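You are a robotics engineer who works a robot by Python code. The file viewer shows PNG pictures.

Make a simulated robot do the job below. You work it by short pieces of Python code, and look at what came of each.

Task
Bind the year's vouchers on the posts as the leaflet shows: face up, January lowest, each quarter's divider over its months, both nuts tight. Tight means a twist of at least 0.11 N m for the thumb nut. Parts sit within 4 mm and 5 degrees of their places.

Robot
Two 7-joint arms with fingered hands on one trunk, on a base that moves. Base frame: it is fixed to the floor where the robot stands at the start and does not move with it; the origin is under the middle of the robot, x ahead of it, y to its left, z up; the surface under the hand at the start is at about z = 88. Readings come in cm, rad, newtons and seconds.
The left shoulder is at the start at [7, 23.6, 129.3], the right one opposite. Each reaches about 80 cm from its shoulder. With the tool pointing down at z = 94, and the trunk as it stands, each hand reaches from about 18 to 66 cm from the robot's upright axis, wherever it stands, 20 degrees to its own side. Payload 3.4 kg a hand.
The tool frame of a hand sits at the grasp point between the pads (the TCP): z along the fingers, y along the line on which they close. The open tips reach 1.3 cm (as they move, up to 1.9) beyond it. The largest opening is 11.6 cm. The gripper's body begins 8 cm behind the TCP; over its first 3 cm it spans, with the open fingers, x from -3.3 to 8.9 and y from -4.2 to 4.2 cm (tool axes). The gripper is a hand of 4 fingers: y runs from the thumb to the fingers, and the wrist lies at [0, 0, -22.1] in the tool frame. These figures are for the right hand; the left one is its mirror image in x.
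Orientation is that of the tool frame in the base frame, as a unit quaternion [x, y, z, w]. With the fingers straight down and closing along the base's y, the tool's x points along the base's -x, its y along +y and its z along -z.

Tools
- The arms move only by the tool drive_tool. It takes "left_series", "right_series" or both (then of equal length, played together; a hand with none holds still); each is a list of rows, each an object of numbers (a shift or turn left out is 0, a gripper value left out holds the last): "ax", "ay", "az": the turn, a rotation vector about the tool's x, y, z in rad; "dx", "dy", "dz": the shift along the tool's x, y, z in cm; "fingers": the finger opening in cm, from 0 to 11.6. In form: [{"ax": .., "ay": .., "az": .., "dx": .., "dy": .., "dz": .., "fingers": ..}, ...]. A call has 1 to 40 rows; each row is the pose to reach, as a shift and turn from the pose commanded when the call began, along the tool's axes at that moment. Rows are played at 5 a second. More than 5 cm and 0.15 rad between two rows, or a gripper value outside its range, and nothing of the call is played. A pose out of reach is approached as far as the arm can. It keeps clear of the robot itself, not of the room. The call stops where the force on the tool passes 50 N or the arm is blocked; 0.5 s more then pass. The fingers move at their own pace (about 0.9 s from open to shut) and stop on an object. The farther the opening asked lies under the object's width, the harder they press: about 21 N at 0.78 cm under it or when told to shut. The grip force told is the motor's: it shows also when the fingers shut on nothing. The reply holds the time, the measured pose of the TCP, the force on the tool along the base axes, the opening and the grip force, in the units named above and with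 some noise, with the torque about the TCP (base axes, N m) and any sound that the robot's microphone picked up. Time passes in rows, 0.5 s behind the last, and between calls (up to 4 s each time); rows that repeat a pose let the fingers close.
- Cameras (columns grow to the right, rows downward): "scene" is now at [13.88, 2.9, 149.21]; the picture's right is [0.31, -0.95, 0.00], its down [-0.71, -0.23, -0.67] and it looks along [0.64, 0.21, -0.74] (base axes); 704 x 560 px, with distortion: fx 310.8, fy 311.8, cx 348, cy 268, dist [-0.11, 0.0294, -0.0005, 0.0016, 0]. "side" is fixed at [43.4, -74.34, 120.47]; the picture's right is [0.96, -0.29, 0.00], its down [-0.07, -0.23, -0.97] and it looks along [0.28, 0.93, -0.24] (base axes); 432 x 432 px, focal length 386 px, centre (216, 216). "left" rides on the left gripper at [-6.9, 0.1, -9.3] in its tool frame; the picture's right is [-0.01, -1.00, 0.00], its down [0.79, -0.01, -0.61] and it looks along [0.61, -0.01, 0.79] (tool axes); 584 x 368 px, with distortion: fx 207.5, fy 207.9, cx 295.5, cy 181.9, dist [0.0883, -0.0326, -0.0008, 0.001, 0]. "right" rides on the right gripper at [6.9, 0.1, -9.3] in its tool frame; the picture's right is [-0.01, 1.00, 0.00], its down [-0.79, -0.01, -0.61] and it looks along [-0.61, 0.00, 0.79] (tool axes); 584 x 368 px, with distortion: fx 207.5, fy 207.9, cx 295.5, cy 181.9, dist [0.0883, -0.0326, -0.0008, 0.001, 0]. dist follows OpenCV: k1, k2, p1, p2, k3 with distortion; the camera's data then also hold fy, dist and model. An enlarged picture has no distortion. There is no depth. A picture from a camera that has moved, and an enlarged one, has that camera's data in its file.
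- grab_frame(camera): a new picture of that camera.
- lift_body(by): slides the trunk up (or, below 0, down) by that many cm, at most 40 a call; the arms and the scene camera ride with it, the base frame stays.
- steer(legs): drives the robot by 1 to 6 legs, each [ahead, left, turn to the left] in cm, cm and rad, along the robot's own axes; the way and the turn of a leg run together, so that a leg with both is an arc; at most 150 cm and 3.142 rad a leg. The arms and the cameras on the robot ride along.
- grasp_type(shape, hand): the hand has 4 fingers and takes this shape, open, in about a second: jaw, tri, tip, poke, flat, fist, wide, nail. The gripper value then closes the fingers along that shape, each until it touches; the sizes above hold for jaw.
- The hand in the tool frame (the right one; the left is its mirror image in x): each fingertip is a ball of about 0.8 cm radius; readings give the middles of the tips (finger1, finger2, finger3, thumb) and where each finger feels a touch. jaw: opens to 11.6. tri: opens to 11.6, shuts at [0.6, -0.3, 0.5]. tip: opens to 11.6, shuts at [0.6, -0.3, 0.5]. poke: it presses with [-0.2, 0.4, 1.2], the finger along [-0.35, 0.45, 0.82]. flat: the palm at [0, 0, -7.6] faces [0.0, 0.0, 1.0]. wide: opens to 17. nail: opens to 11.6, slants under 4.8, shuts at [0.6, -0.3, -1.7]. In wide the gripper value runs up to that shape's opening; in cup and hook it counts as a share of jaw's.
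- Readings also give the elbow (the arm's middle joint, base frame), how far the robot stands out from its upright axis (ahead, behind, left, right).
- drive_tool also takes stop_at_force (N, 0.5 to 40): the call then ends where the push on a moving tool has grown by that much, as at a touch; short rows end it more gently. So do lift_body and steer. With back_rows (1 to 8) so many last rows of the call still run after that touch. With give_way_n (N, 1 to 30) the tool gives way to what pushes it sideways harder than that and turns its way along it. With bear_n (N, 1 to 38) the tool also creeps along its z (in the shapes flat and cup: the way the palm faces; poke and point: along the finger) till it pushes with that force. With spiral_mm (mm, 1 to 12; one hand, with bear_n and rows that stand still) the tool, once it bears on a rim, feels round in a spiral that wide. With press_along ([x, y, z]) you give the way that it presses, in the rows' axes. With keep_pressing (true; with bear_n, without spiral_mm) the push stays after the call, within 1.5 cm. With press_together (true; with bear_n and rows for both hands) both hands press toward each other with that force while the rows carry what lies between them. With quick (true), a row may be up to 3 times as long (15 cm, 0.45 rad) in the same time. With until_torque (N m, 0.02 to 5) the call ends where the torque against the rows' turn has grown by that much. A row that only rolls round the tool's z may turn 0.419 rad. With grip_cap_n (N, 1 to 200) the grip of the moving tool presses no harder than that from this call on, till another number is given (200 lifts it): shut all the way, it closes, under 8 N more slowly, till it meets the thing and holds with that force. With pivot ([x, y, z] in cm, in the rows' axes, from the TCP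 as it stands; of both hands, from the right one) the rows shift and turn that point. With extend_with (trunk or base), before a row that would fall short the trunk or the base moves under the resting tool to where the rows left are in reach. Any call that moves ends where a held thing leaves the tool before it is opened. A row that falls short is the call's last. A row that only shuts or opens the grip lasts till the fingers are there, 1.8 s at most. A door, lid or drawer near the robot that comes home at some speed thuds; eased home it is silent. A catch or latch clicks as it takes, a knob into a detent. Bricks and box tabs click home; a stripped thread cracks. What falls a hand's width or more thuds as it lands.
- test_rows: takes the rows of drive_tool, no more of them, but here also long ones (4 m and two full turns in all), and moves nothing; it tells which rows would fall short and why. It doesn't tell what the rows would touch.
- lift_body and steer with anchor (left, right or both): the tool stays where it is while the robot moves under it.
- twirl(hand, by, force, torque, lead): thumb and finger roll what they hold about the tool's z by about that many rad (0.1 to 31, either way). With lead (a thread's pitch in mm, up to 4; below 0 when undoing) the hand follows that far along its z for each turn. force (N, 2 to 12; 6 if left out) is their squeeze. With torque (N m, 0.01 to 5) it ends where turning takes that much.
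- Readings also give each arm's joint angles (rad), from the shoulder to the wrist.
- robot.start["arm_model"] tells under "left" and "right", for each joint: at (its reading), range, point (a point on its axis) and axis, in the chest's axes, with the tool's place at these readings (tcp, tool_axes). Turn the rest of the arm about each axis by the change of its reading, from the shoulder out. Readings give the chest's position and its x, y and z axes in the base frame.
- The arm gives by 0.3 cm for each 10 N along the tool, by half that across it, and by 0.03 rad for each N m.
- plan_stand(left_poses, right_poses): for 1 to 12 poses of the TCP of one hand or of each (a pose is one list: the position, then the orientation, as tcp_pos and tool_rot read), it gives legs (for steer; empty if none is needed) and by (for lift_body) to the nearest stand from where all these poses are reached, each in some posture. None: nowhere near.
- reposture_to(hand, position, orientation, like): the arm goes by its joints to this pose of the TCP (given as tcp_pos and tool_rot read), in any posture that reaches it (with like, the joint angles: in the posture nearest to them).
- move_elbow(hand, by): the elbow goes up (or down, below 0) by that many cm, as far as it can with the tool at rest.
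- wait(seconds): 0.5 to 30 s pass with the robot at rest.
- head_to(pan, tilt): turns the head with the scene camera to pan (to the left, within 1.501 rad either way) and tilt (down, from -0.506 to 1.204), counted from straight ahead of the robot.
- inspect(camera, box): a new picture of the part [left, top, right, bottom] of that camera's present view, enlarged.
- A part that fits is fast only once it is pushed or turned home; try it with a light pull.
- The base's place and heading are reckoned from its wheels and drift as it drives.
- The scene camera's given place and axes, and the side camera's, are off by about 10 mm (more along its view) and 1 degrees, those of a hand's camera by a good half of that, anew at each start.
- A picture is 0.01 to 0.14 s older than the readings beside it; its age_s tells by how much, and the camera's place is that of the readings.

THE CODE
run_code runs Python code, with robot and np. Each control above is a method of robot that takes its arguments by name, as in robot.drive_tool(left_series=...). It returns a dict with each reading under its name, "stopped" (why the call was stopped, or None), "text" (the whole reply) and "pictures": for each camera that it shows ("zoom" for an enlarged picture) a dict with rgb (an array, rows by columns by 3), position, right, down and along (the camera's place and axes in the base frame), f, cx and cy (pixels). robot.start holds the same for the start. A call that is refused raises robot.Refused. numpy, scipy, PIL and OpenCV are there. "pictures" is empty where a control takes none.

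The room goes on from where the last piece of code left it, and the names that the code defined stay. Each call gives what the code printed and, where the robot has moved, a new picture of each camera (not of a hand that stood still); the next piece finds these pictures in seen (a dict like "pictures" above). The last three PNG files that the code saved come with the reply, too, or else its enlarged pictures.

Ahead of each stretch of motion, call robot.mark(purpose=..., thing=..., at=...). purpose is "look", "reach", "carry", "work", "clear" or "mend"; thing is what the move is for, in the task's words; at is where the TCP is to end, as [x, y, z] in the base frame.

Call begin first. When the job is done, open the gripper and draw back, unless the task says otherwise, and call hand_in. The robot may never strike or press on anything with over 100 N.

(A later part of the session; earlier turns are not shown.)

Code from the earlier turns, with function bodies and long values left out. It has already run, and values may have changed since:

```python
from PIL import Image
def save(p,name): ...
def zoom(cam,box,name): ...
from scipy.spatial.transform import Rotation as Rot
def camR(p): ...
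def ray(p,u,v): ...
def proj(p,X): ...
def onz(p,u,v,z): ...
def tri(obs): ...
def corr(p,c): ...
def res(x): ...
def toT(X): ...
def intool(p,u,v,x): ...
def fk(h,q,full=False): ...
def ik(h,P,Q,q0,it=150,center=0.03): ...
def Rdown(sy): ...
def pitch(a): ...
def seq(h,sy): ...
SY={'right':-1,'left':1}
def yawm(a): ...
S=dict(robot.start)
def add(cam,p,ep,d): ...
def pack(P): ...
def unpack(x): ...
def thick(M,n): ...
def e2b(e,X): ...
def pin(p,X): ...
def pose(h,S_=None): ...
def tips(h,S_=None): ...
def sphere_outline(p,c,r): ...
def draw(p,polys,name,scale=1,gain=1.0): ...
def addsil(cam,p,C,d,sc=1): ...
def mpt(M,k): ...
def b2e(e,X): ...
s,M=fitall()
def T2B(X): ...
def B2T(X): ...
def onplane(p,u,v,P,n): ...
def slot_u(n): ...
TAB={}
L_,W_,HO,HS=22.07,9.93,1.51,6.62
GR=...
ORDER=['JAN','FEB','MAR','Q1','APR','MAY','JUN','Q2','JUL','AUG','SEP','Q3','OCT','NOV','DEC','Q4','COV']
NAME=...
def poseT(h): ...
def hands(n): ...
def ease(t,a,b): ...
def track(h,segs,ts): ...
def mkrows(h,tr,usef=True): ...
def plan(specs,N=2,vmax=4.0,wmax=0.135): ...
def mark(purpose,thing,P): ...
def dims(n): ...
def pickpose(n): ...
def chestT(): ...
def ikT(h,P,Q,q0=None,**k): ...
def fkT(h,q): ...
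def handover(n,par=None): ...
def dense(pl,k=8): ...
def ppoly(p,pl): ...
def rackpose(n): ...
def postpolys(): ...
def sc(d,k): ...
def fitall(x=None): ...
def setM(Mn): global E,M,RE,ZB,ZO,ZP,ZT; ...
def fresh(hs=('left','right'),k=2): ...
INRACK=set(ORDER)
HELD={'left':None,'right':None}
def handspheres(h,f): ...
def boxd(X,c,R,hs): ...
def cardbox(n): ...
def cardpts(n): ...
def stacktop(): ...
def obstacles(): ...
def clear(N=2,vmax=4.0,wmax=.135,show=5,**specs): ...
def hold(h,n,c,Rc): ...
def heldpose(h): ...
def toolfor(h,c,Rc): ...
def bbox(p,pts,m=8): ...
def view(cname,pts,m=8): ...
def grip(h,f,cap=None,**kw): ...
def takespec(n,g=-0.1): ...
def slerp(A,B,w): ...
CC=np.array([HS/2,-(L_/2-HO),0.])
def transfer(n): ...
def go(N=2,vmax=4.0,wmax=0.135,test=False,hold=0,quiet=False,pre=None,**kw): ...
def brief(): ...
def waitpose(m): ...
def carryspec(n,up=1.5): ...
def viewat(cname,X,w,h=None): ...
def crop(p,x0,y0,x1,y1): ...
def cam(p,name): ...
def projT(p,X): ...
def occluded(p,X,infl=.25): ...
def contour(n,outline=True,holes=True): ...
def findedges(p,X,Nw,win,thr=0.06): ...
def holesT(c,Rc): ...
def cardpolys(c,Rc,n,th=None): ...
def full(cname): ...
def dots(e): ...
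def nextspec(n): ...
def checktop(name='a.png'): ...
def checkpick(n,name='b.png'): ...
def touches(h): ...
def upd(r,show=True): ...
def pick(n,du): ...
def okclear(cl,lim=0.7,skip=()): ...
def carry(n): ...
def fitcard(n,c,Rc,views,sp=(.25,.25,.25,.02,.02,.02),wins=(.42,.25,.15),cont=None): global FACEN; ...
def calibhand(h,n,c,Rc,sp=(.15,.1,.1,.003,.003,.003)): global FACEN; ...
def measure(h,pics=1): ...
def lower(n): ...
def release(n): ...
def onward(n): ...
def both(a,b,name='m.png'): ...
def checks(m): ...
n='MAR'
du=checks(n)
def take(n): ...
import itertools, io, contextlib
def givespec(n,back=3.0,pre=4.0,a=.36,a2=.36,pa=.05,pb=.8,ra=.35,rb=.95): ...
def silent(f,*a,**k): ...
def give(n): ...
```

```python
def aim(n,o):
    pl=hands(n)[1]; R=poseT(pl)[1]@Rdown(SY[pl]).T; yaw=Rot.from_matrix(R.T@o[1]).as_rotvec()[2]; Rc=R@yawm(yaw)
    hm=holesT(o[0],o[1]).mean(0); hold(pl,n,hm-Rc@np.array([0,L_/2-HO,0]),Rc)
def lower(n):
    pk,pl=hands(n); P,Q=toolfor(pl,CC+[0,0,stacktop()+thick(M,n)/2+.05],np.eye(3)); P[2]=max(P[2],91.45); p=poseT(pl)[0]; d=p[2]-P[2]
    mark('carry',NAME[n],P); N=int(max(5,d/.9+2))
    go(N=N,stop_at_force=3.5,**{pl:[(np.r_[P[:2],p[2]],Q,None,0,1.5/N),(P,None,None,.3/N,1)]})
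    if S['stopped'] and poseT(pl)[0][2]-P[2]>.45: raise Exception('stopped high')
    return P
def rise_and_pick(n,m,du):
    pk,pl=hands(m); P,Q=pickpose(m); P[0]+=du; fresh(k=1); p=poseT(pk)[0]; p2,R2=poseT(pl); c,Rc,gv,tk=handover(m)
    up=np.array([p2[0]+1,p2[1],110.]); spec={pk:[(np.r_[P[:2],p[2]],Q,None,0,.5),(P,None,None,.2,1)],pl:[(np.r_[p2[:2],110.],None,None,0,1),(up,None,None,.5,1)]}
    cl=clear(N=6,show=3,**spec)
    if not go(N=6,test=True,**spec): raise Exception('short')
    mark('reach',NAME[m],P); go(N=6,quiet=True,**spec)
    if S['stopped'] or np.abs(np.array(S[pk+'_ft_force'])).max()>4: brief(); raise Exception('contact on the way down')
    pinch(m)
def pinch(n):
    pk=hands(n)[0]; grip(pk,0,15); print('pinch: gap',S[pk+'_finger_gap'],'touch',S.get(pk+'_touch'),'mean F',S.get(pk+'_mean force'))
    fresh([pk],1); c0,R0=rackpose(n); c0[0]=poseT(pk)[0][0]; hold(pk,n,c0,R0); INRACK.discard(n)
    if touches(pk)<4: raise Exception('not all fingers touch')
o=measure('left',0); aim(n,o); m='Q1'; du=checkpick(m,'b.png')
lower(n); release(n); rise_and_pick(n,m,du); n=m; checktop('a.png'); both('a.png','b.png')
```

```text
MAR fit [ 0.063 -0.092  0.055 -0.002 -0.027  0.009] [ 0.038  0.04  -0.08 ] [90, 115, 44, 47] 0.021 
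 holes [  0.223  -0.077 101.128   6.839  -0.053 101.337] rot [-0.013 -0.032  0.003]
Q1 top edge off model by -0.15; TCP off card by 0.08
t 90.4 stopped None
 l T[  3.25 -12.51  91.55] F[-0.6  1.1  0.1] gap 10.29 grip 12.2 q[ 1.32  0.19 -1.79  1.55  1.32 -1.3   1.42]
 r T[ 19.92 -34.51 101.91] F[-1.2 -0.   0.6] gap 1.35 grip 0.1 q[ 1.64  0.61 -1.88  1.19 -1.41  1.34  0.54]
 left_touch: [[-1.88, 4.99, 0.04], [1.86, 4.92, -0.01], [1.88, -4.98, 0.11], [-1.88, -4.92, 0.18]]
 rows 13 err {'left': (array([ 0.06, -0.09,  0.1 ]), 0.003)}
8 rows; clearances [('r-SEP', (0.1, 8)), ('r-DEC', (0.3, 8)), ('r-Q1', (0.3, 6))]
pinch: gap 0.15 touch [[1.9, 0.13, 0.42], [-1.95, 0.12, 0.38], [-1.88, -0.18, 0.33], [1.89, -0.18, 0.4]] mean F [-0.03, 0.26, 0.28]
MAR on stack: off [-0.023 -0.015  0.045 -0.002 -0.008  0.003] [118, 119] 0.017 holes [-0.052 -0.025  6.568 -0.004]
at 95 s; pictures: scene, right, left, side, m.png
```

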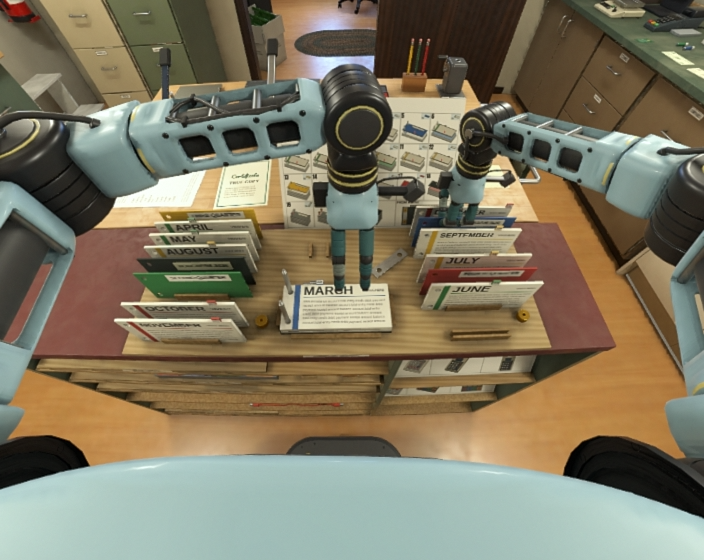

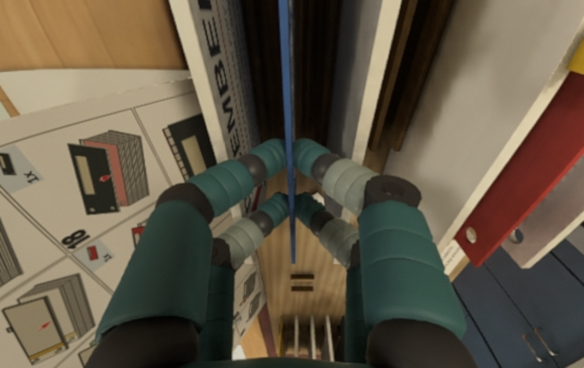

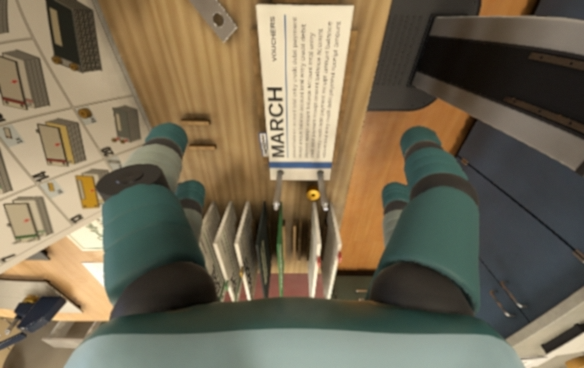

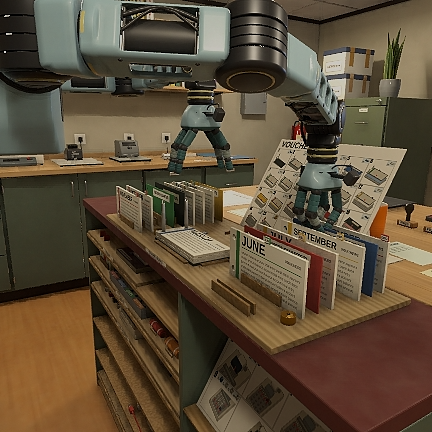

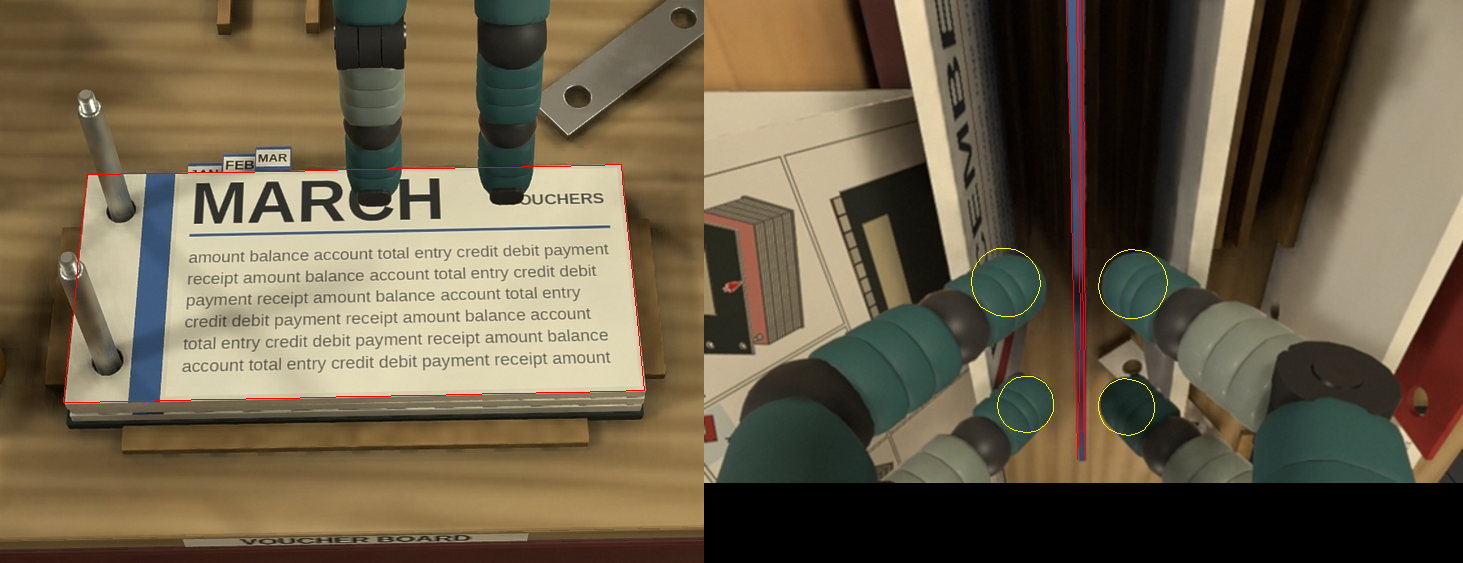

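```python
give(n)
```

```text
give (3, 4, 0.48, 0.15, 0.95, 0.35, 1) clearance 1.8
t 100.7 stopped None
 l T[  2.52 -15.19 110.33] F[1.  0.1 1.5] gap 11.58 grip 0.1 q[ 1.74  0.07 -2.01  2.27  0.45 -1.72  2.15]
 r T[ 11.82 -10.34 111.51] F[ 1.1 -0.9  0.1] gap 0.15 grip 14.6 q[ 1.66 -0.03 -1.71  0.71 -1.04  1.81  0.97]
 right_touch: [[1.88, 0.12, 0.36], [-1.9, 0.22, 0.4], [-1.85, -0.16, 0.39], [1.88, -0.26, 0.42]]
 rows 21 err {'left': (array([ 0.16, -0.03,  0.08]), 0.005), 'right': (array([-0.12, -0.31,  0.21]), 0.008)}
at 101 s; pictures: scene, right, left, side
```

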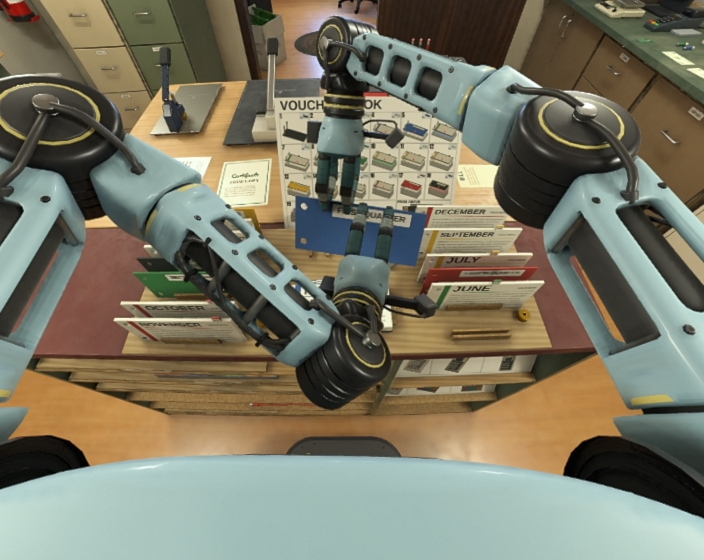

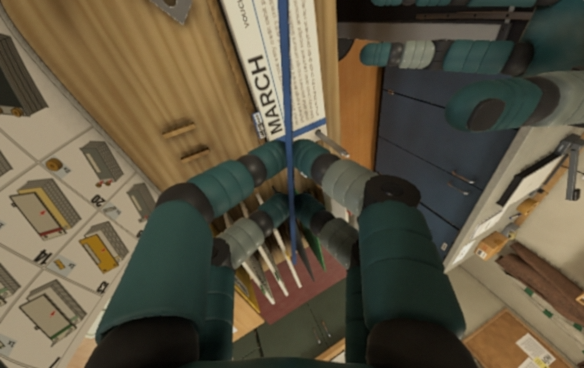

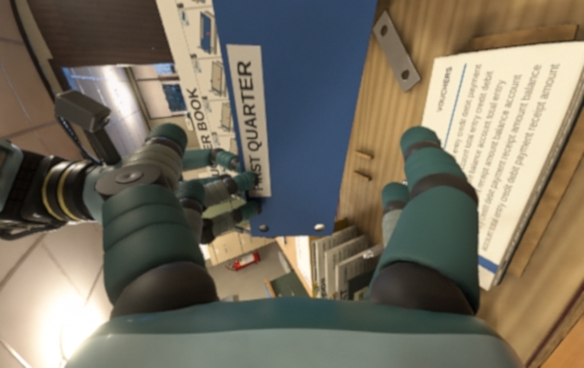

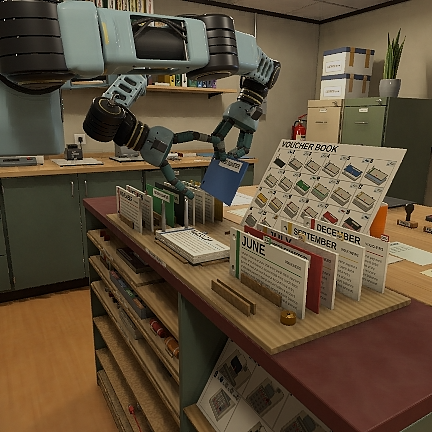

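```python
take(n); carry(n); o=measure(hands(n)[1])
```

```text
Q1 in giver [ 0.001  0.171 -0.008 -0.001 -0.001 -0.011] [96, 111] 0.049
5 rows; clearances [('l-heldQ1', (0.7, 5)), ('hands', (1.3, 2))]
take: gap 10.3 touch [[-1.86, 4.98, 0.09], [1.94, 4.9, 0.0], [1.9, -5.11, 0.14], [-1.88, -5.05, 0.2]] F [-0.44, -0.23, -0.15]
card in taker [ 3.132 -0.14   0.085] tilt [ 0.004  0.01  -0.   ]
22 rows; clearances [('hands', (0.7, 9)), ('r-heldQ1', (0.9, 1)), ('Q1-post0', (1.7, 22))]
t 109.9 stopped None
 l T[  3.62 -12.84 101.23] F[ 0.1 -0.2  0.5] gap 10.34 grip 12.1 q[ 1.51  0.23 -1.71  1.66  1.5  -1.43  1.46]
 r T[  6.01 -35.61 112.77] F[-0.2 -0.3  0.7] gap 11.52 grip 0.1 q[ 1.89  1.35 -1.78  2.32 -1.76  1.34  0.96]
 left_touch: [[-1.93, 5.01, 0.08], [1.9, 5.02, 0.11], [1.87, -4.9, 0.25], [-1.92, -5.01, 0.17]]
 rows 23 err {'left': (array([ 0.31, -0.18, -0.24]), 0.006), 'right': (array([ 0.01, -0.11, -0.23]), 0.013)}
Q1 fit [ 0.054 -0.138 -0.062 -0.007 -0.011  0.003] [ 0.004  0.001 -0.009] [90, 114, 52, 24] 0.021 
 holes [ -0.043  -0.164 101.133   6.576  -0.123 101.219] rot [-0.006 -0.013  0.006]
at 110 s; pictures: scene, right, left, side, m.png
```

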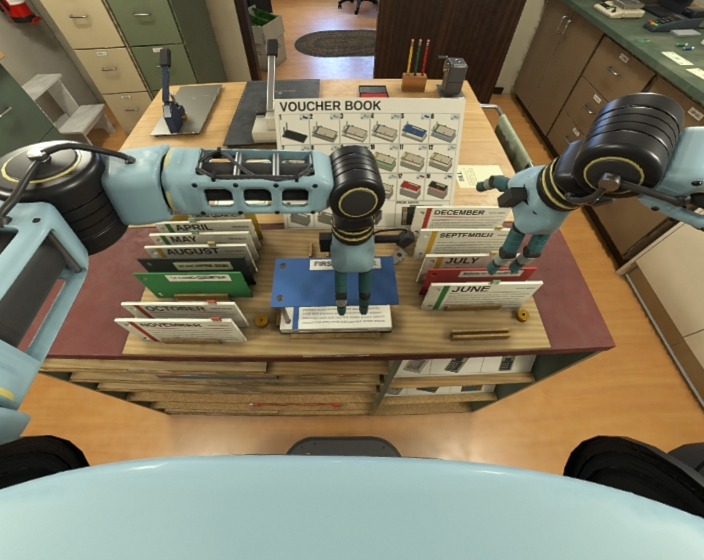

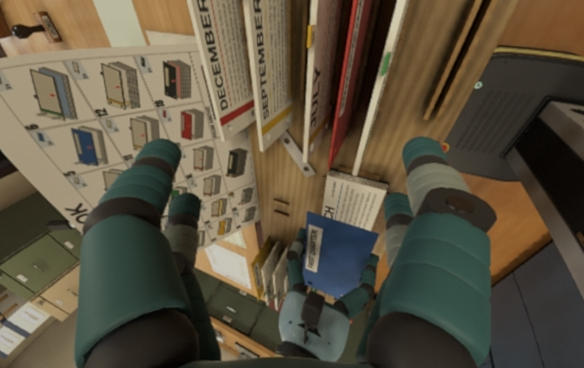

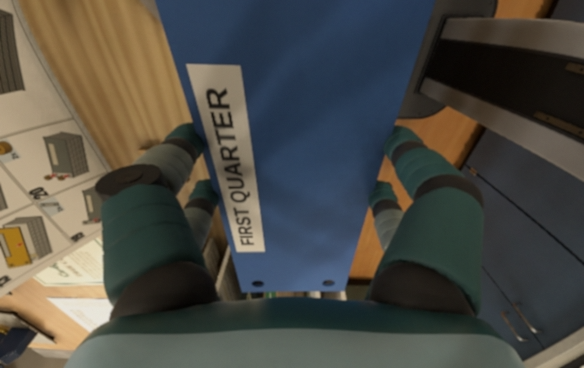

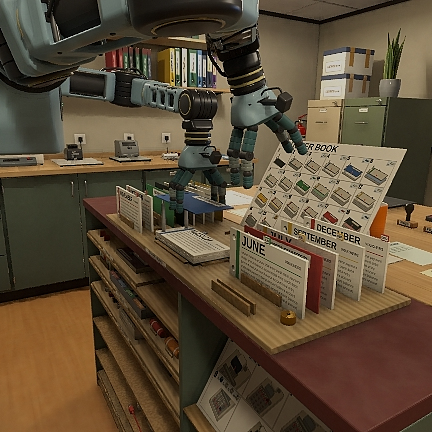

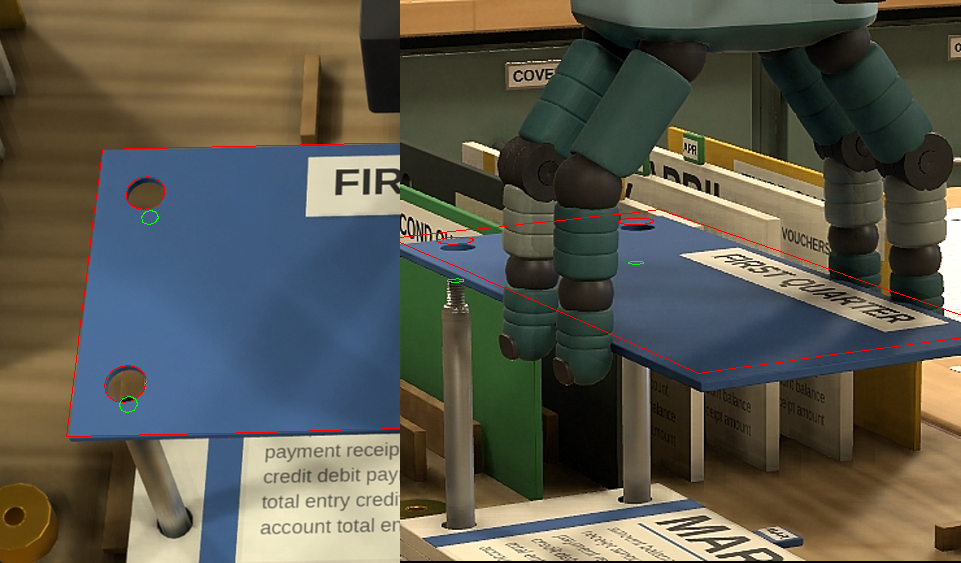

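```python
pl='left'; fresh(k=1); c,Rc=o[0],o[1]; cs_=B2T(cam(robot.grab_frame(camera='scene')['pictures']['scene'],'scene')['position']); d=(c-cs_); d/=np.linalg.norm(d)
qa=viewat('scene',c+[0,6.5,0],117); qb=viewat('scene',c,165); qs=viewat('side',c+[0,-1,0],72)
o=fitcard(n,c+.25*d,Rc,[qa,qb,qs,qs],wins=(.15,.12,.1)); print(o[2],o[3],o[4],holesT(o[0],o[1]).ravel(),Rot.from_matrix(o[1]).as_rotvec())
print('in tool',(o[0]-poseT(pl)[0])@poseT(pl)[1],HELD[pl][1])
pls=cardpolys(o[0],o[1],n); draw(qs,[(ppoly(qs,x),'red') for x in [pls[0]]+pls[2:]]+dots(o[5][2])+[(ppoly(qs,x),'lime') for x in postpolys()[:2]],'b.png',2,1.6)
dx=calibhand('left',n,o[0],o[1],sp=(.1,.15,.15,.003,.003,.003))
```

```text
[ 0.04   0.054 -0.08   0.003 -0.007  0.002] [90, 115, 60, 60] 0.014158444597817163 [  0.108  -0.108 100.842   6.727  -0.054 100.972] [-0.004 -0.02   0.008]
in tool [3.057 0.228 0.45 ] [3.132 0.    0.085]
left camera change [-0.157 -0.17   0.225  0.001 -0.001 -0.001] 67 0.020990156710016115
at 110 s; pictures: b.png
```

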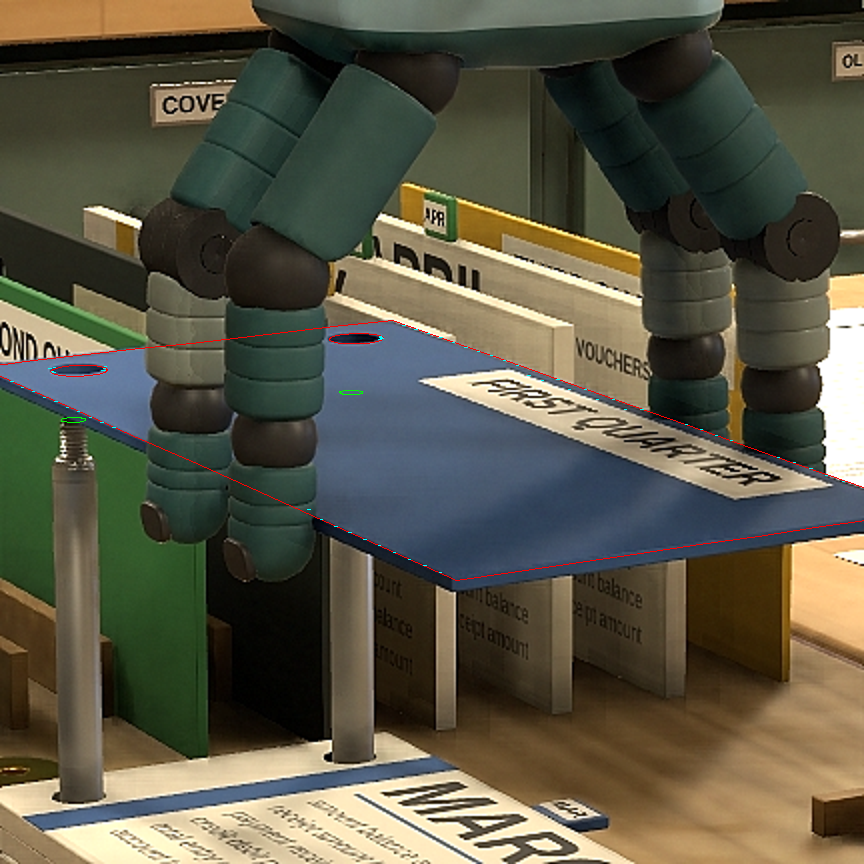

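```python
DPL={'left':dx.copy(),'right':np.zeros(6)}
def inliers(p,e,P,c,Rc):
    if not e: return 0
    i=[a[0] for a in e]; r=((projT(p,P[i]@Rc.T+c)-np.array([a[1] for a in e]))*np.array([a[2] for a in e])).sum(1)/np.array([a[3] for a in e]); return float(np.exp(-(r/.035)**2).sum())
def measure(h,pics=1):
    fresh(k=1); n=HELD[h][0]; c,Rc=heldpose(h); sp=(.2,.25,.25,.02,.02,.02)
    qa=viewat('scene',c+[0,6.5,0],117); qb=viewat('scene',c,165); qs=viewat('side',c+[0,-1,0],72); qh=corr(robot.inspect(camera=h,box=[120,0,470,330])['pictures']['zoom'],M[h]+DPL[h])
    o1=fitcard(n,c,Rc,[qa,qb,qh],sp=sp); d=o1[0]-B2T(qa['position']); d/=np.linalg.norm(d); P=contour(n)[0]; res=[]
    for k in (-.2,0,.2):
        o=fitcard(n,o1[0]+k*d,o1[1],[qa,qb,qs,qs],sp=sp,wins=(.15,.1)); res.append((inliers(qs,o[5][2],P,o[0],o[1]),k,o))
    sc_,k,o=max(res,key=lambda x:x[0])
    print(n,'hand+scene',holesT(o1[0],o1[1]).mean(0)-[HS/2,0,0],'| side+scene',holesT(o[0],o[1]).mean(0)-[HS/2,0,0],'inliers',[round(x[0]) for x in res],'rot',Rot.from_matrix(o[1]).as_rotvec())
    if sc_<22: o=o1; print(' side view weak; using hand+scene')
    if pics:
        pls=cardpolys(o[0],o[1],n); pls=[pls[0]]+pls[2:]
        draw(qa,[(ppoly(qa,x),'red') for x in pls]+[(ppoly(qa,x),'lime') for x in postpolys()[:2]],'a.png',1,1.2)
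        draw(qs,[(ppoly(qs,x),'red') for x in pls]+[(ppoly(qs,x),'lime') for x in postpolys()[:2]],'b.png',1.3,1.5)
        Image.open('a.png').crop((150,80,450,480)).save('a.png'); Image.open('b.png').crop((0,100,561,500)).save('b.png'); both('a.png','b.png')
    return o
o=measure(pl,0); aim(n,o); lower(n); release(n); onward(n); n='APR'; du=checks(n)
```

```text
Q1 hand+scene [  0.114  -0.083 100.915] | side+scene [  0.112  -0.078 100.9  ] inliers [43, 43, 22] rot [-0.005 -0.021  0.007]
t 114.4 stopped None
 l T[  3.29 -12.6   91.99] F[-0.3 -0.2  0.9] gap 10.34 grip 11.9 q[ 1.38  0.18 -1.83  1.55  1.38 -1.28  1.43]
 r T[  5.99 -35.6  112.78] F[-0.3  0.1  0.5] gap 11.52 grip 0.0 q[ 1.9   1.34 -1.78  2.32 -1.75  1.34  0.95]
 left_touch: [[-1.95, 4.98, 0.04], [1.92, 4.98, 0.11], [1.85, -4.94, 0.3], [-1.79, -4.96, 0.2]]
 rows 12 err {'left': (array([ 0.22, -0.01, -0.12]), 0.002)}
27 rows; clearances [('l-stack', (0.8, 1)), ('l-APRtab', (0.9, 27)), ('l-APR', (1.7, 27))]
t 122.3 stopped None
 l T[ 19.91  24.09 101.9 ] F[ 0.6 -0.6  0.2] gap 1.32 grip 0.0 q[ 1.52  0.82 -1.67  1.16  1.6  -1.43  0.35]
 r T[  5.93 -35.52 112.85] F[-0.5  0.7  0.2] gap 11.52 grip 0.0 q[ 1.88  1.34 -1.77  2.32 -1.76  1.34  0.96]
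 rows 27 err {'left': (array([-0.06,  0.08,  0.07]), 0.004)}
Q1 on stack: off [ 0.02   0.005  0.085 -0.001 -0.007  0.001] [130, 106] 0.016 holes [0.011 0.002 6.631 0.008]
APR top edge off model by -0.13; TCP off card by -0.05
at 122 s; pictures: scene, left, side, m.png
```

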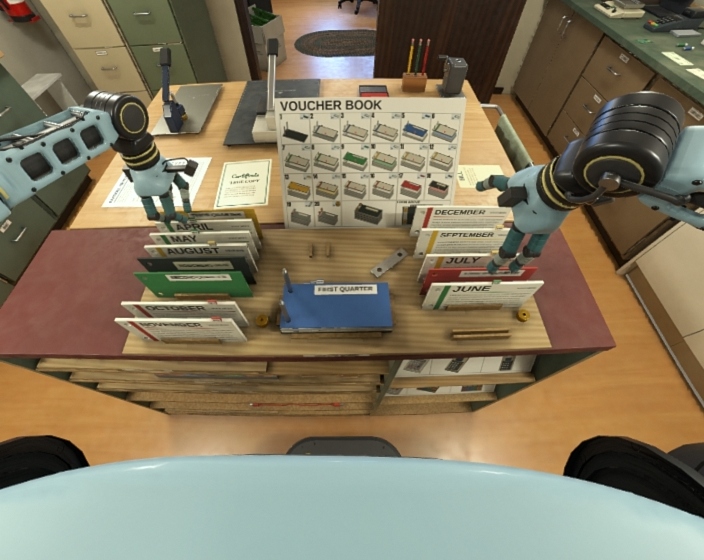

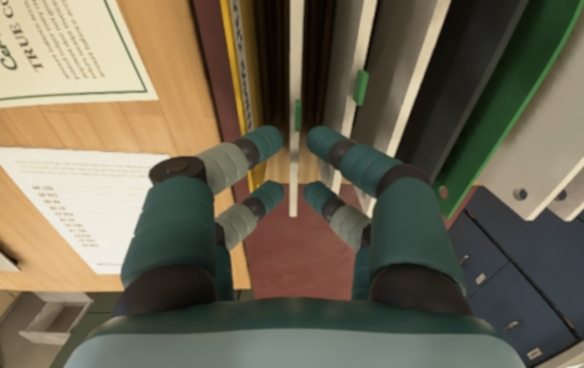

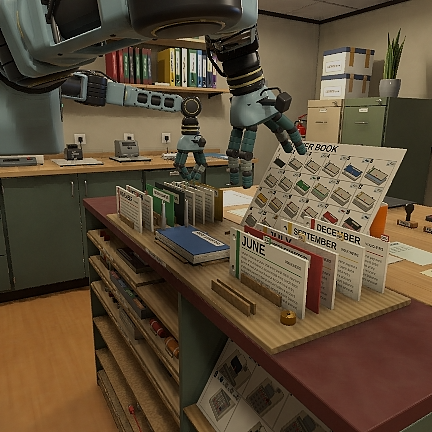

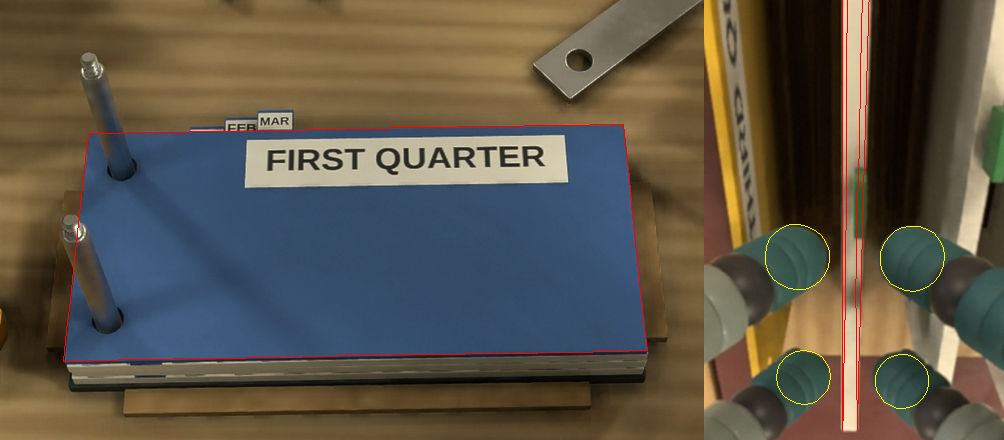

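```python
M['td']=0.31
pick(n,du); give(n)
```

```text
pinch: gap 0.36 touch [[-1.9, 0.37, 0.45], [1.86, 0.43, 0.34], [1.9, -0.23, 0.42], [-1.91, -0.21, 0.32]] mean F [0.06, -0.19, 0.11]
give (0, 4, 0.36, 0.05, 0.8, 0.35, 0.95) clearance 1.4
t 130.3 stopped None
 l T[  8.2    1.39 112.66] F[-0.3  0.3 -0.7] gap 0.37 grip 14.8 q[ 1.66  0.49 -1.61  1.34  2.02 -1.82  1.06]
 r T[  2.85  -6.8  109.99] F[-0.6 -0.6 -0.6] gap 11.52 grip 0.0 q[ 1.9  -0.   -2.1   2.29 -2.59  1.69  2.33]
 left_touch: [[-1.87, 0.37, 0.37], [1.9, 0.37, 0.42], [1.93, -0.19, 0.38], [-1.91, -0.2, 0.45]]
 rows 18 err {'left': (array([ 0.4 ,  0.14, -0.02]), 0.004), 'right': (array([-0.41, -0.36, -0.2 ]), 0.005)}
at 130 s; pictures: scene, right, left, side
```

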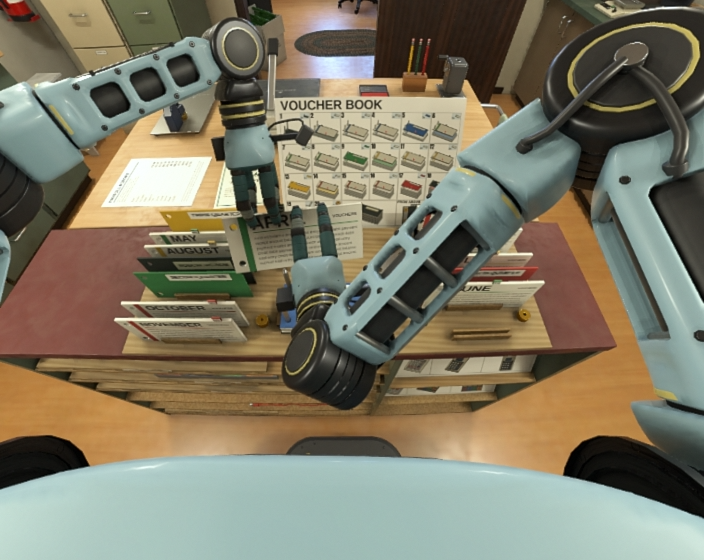

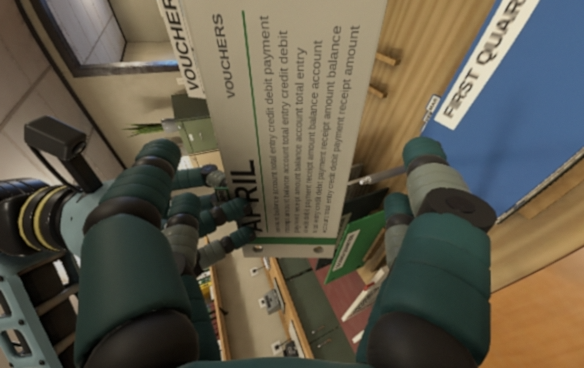

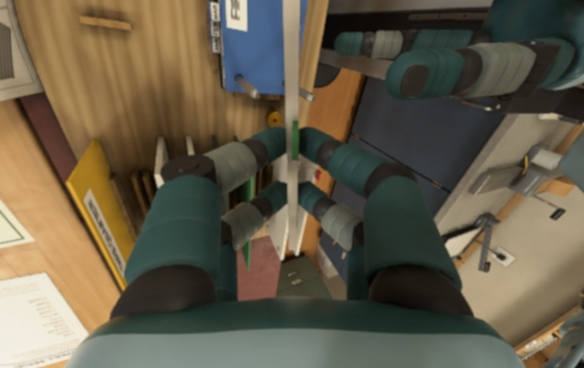

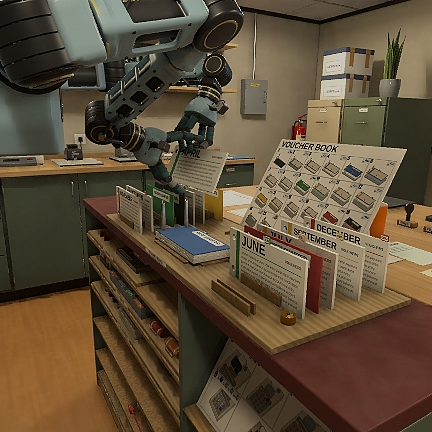

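```python
take(n); carry(n); o=measure(hands(n)[1])
```

```text
APR in giver [ 0.147 -0.008 -0.009 -0.001 -0.001 -0.012] [106, 110] 0.033
5 rows; clearances [('r-heldAPR', (0.7, 5)), ('hands', (1.6, 5))]
take: gap 9.96 touch [[1.87, 5.06, 0.19], [-1.92, 5.05, 0.2], [-1.9, -4.93, 0.17], [1.77, -5.04, 0.31]] F [-0.03, 0.15, 0.03]
card in taker [-2.57   0.018  0.189] tilt [-0.001 -0.003 -0.008]
22 rows; clearances [('l-heldAPR', (0.8, 1)), ('l-MAYtab', (0.9, 22)), ('APR-post0', (1.5, 22))]
t 139.4 stopped None
 l T[ 16.68  22.8  101.68] F[-0.1 -0.2 -0.4] gap 1.25 grip 0.1 q[ 1.5   0.93 -1.66  1.39  1.56 -1.42  0.47]
 r T[  3.29 -12.16 101.35] F[ 0.3 -0.3  0.2] gap 9.96 grip 12.3 q[ 1.72  0.34 -1.92  1.8  -1.5   1.24  1.41]
 right_touch: [[1.9, 5.0, 0.19], [-1.89, 5.0, 0.35], [-1.95, -5.03, 0.33], [1.78, -5.03, 0.33]]
 rows 23 err {'left': (array([ 0.03, -0.11, -0.15]), 0.008), 'right': (array([-0.02, -0.07, -0.22]), 0.006)}
APR hand+scene [  0.242   0.123 100.773] | side+scene [  0.242   0.128 100.748] inliers [40, 42, 40] rot [-0.009 -0.015 -0.016]
at 139 s; pictures: scene, right, left, side, m.png
```

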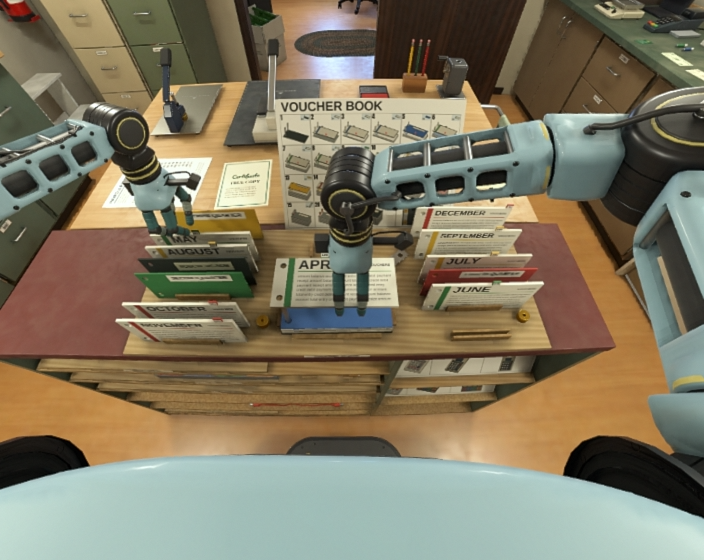

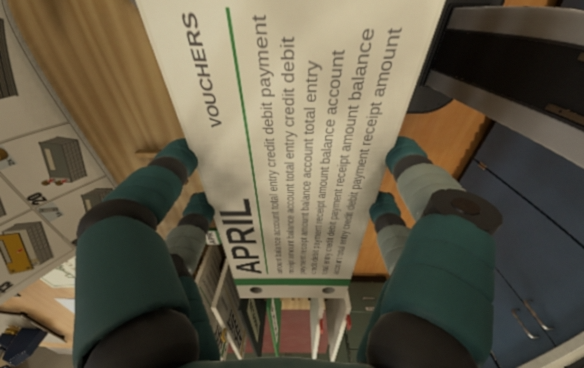

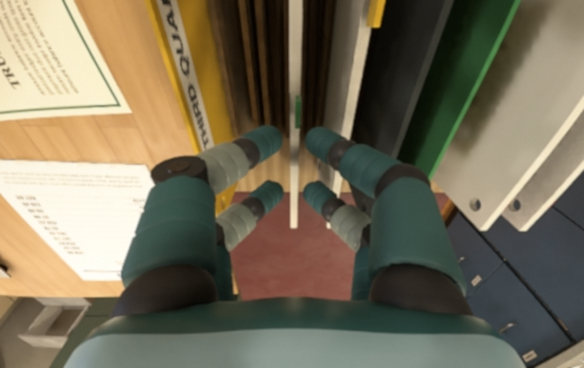

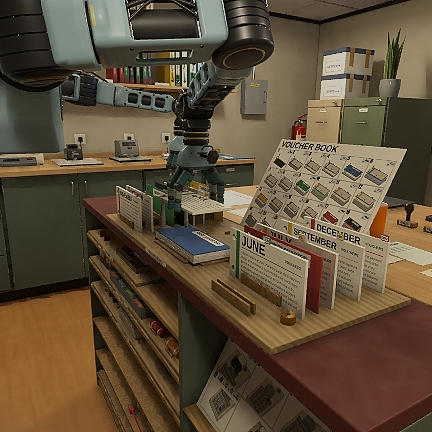

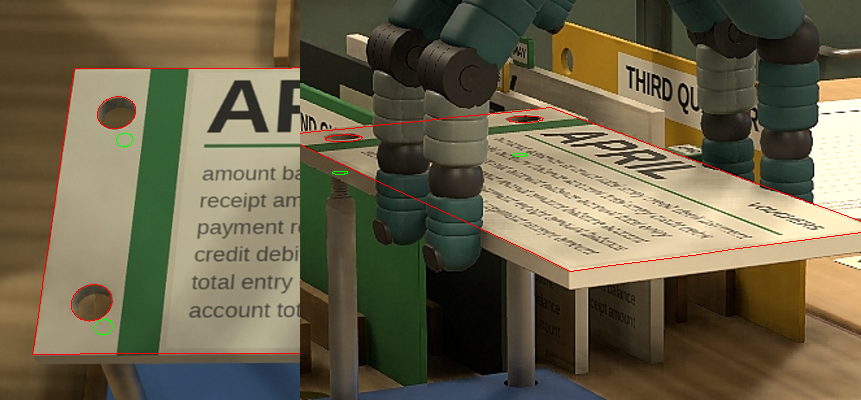

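```python
import inspect as _i
GD={'left':(0.0,-0.15),'right':(-0.2,-0.35)}
def take(n):
    pk,pl=hands(n); fresh(k=1); c,Rc=heldpose(pk)
    o=fitcard(n,c,Rc,[viewat('scene',c,175),full(pl)],sp=(.15,.15,.012,.002,.005,.02)); print(n,'in giver',o[2],o[3],round(o[4],3))
    if np.abs(o[2][:3]).max()>.5 or np.abs(o[2][3:]).max()>.06 or sum(o[3])<50: raise Exception('card not where expected')
    hold(pk,n,o[0],o[1]); c,Rc,gv,tk=handover(n); g=GD[pl][n not in TAB]; spec={}
    if np.linalg.norm(o[0]-c)>1.2:
        R=poseT(pk)[1]; spec[pk]=[(c-R@HELD[pk][1],None,None,0,.8)]
    else: c=o[0]
    Rc=o[1]; P=c+Rc@np.array([0,L_/2-GR[n][1],g]); spec[pl]=[(np.array(P)-Rc[:,2]*((P-poseT(pl)[0])@Rc[:,2]),Rc@Rdown(SY[pl]),None,0,.6),(P,None,None,0,1)]
    cl=silent(clear,N=5,show=2,**spec)
    if not okclear(cl,.3) or not go(N=5,test=True,**spec): raise Exception('take not clear')
    mark('reach',NAME[n],P); go(N=5,quiet=True,**spec)
    if S['stopped']: brief(); raise Exception('stopped')
    grip(pl,8.8,12); print('take: gap',S[pl+'_finger_gap'],'touch',S.get(pl+'_touch'),'F',S.get(pl+'_mean force'))
    if touches(pl)<4 or max(t[2] for t in S[pl+'_touch'])>.55: raise Exception('poor take')
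    transfer(n); HELD[pl][1][2]=np.mean([t[2] for t in S[pl+'_touch']])+thick(M,n)/2
def place_same(n):
    m=ORDER[ORDER.index(n)+1]; o=measure(hands(n)[1],0); aim(n,o); du=checkpick(m,'b.png'); Image.open('b.png').crop((230,0,530,440)).save('b.png')
    if abs(du)>.4: raise Exception('card off')
    lower(n); release(n); rise_and_pick(n,m,du); checktop('a.png'); Image.open('a.png').crop((0,40,704,480)).save('a.png'); both('a.png','b.png'); return m
def place_other(n):
    m=ORDER[ORDER.index(n)+1]; o=measure(hands(n)[1],0); aim(n,o); lower(n); release(n); onward(n); fresh(k=1); du=checks(m)
    if abs(du)>.4: raise Exception('card off')
    pick(m,du); return m
n=place_same(n); give(n)
```

```text
APR hand+scene [  0.24    0.122 100.777] | side+scene [  0.244   0.127 100.749] inliers [41, 42, 40] rot [-0.009 -0.015 -0.016]
MAY top edge off model by -0.11; TCP off card by -0.04
t 143.6 stopped None
 l T[ 16.66  22.81 101.69] F[-0.1 -1.1  0.5] gap 1.25 grip 0.1 q[ 1.5   0.94 -1.66  1.39  1.56 -1.42  0.47]
 r T[  3.09 -12.15  92.65] F[ 0.2 -0.9 -0.8] gap 9.96 grip 12.2 q[ 1.56  0.28 -2.03  1.69 -1.64  1.11  1.4 ]
 right_touch: [[1.87, 5.12, 0.17], [-1.79, 5.03, 0.28], [-1.88, -5.05, 0.24], [1.77, -4.8, 0.3]]
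 rows 11 err {'right': (array([-0.41,  0.13, -0.06]), 0.006)}
7 rows; clearances [('l-AUG', (0.1, 7)), ('l-MAY', (0.2, 7)), ('l-MAYtab', (0.4, 5))]
pinch: gap 0.08 touch [[-1.89, 0.3, 0.55], [1.9, 0.28, 0.45], [1.87, -0.32, 0.47], [-1.9, -0.28, 0.47]] mean F [0.17, 0.5, 0.58]
APR on stack: off [-0.074  0.045  0.037 -0.002 -0.01  -0.003] [122, 104] 0.016 holes [-0.047  0.054  6.573  0.036]
give (0, 4, 0.36, 0.15, 0.95, 0.35, 1) clearance 1.4
t 152.1 stopped None
 l T[  7.95   0.23 112.77] F[ 1.1 -0.5 -0.7] gap 0.19 grip 15.3 q[ 1.64  0.45 -1.57  1.32  2.   -1.84  1.08]
 r T[  3.32  -7.82 110.18] F[-0.6  1.   0.4] gap 11.60 grip 0.0 q[ 2.   -0.01 -2.15  2.31 -2.55  1.62  2.4 ]
 left_touch: [[-1.91, 0.33, 0.51], [1.91, 0.41, 0.44], [1.83, -0.29, 0.38], [-1.97, -0.17, 0.43]]
 rows 21 err {'left': (array([-0.02,  0.16,  0.09]), 0.004), 'right': (array([-0.1 , -0.18, -0.01]), 0.005)}
at 152 s; pictures: scene, right, left, side, m.png
```

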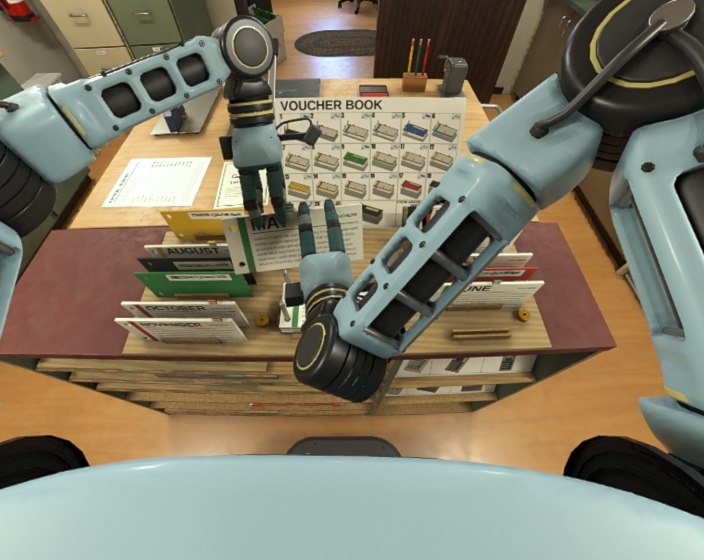

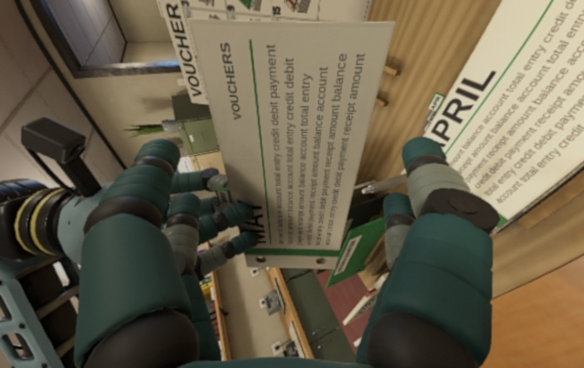

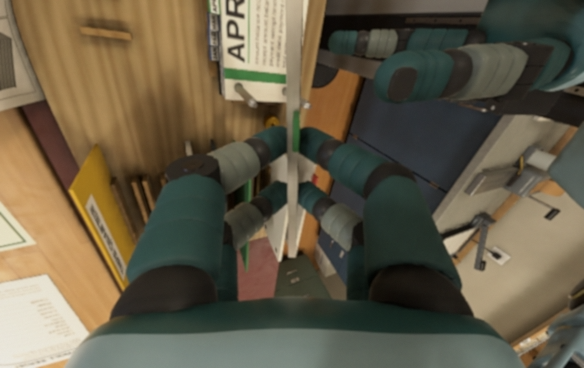

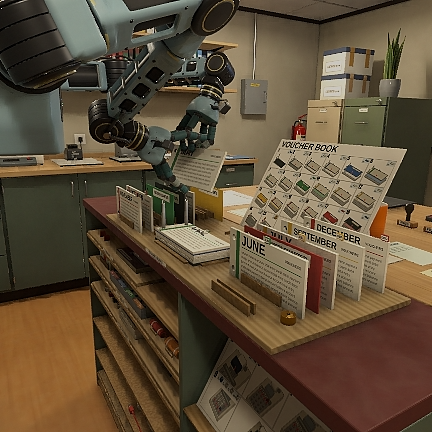

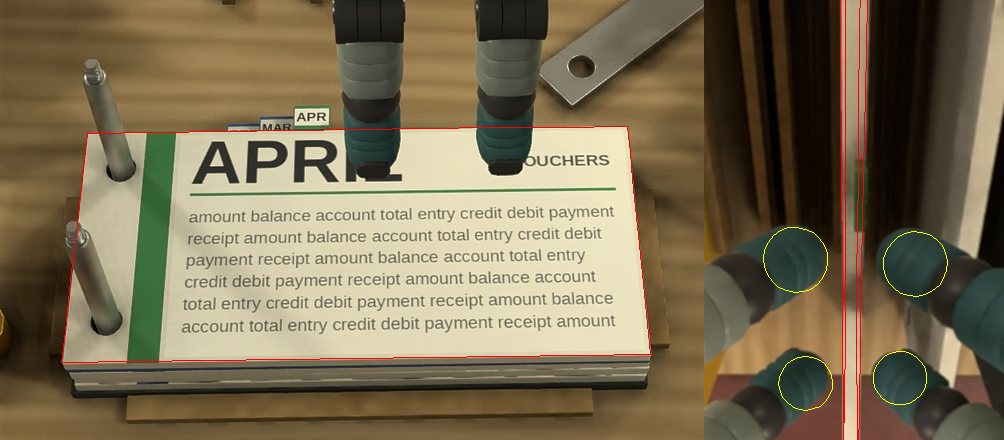

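```python
take(n); carry(n); o=measure(hands(n)[1])
```

```text
MAY in giver [ 0.038 -0.042 -0.012 -0.002  0.002 -0.006] [105, 126] 0.045
take: gap 9.76 touch [[1.84, 4.99, -0.06], [-1.85, 5.04, -0.21], [-1.97, -5.02, -0.01], [1.77, -5.07, 0.0]] F [0.11, 0.36, 0.17]
card in taker [-3.603 -0.019 -0.191] tilt [-0.002  0.005 -0.001]
22 rows; clearances [('l-heldMAY', (0.4, 1)), ('hands', (1.4, 1)), ('MAY-post0', (1.5, 22))]
t 160.1 stopped None
 l T[  5.88  16.35 112.71] F[ 0.9 -0.5  0.2] gap 11.61 grip 0.0 q[ 1.7   1.41 -1.56  2.33  1.39 -1.38  0.89]
 r T[  3.17 -13.18 101.44] F[-0.1  0.1  0.3] gap 9.74 grip 12.5 q[ 1.81  0.35 -2.    1.82 -1.42  1.18  1.38]
 right_touch: [[1.92, 4.95, -0.04], [-1.94, 5.02, -0.11], [-1.93, -5.0, 0.06], [1.79, -5.02, -0.02]]
 rows 23 err {'left': (array([-0.12, -0.15, -0.29]), 0.007), 'right': (array([-0.14, -0.06, -0.16]), 0.008)}
MAY hand+scene [ -0.049   0.032 101.324] | side+scene [  0.007   0.049 101.234] inliers [36, 45, 43] rot [-0.013  0.016 -0.008]
at 160 s; pictures: scene, right, left, side, m.png
```

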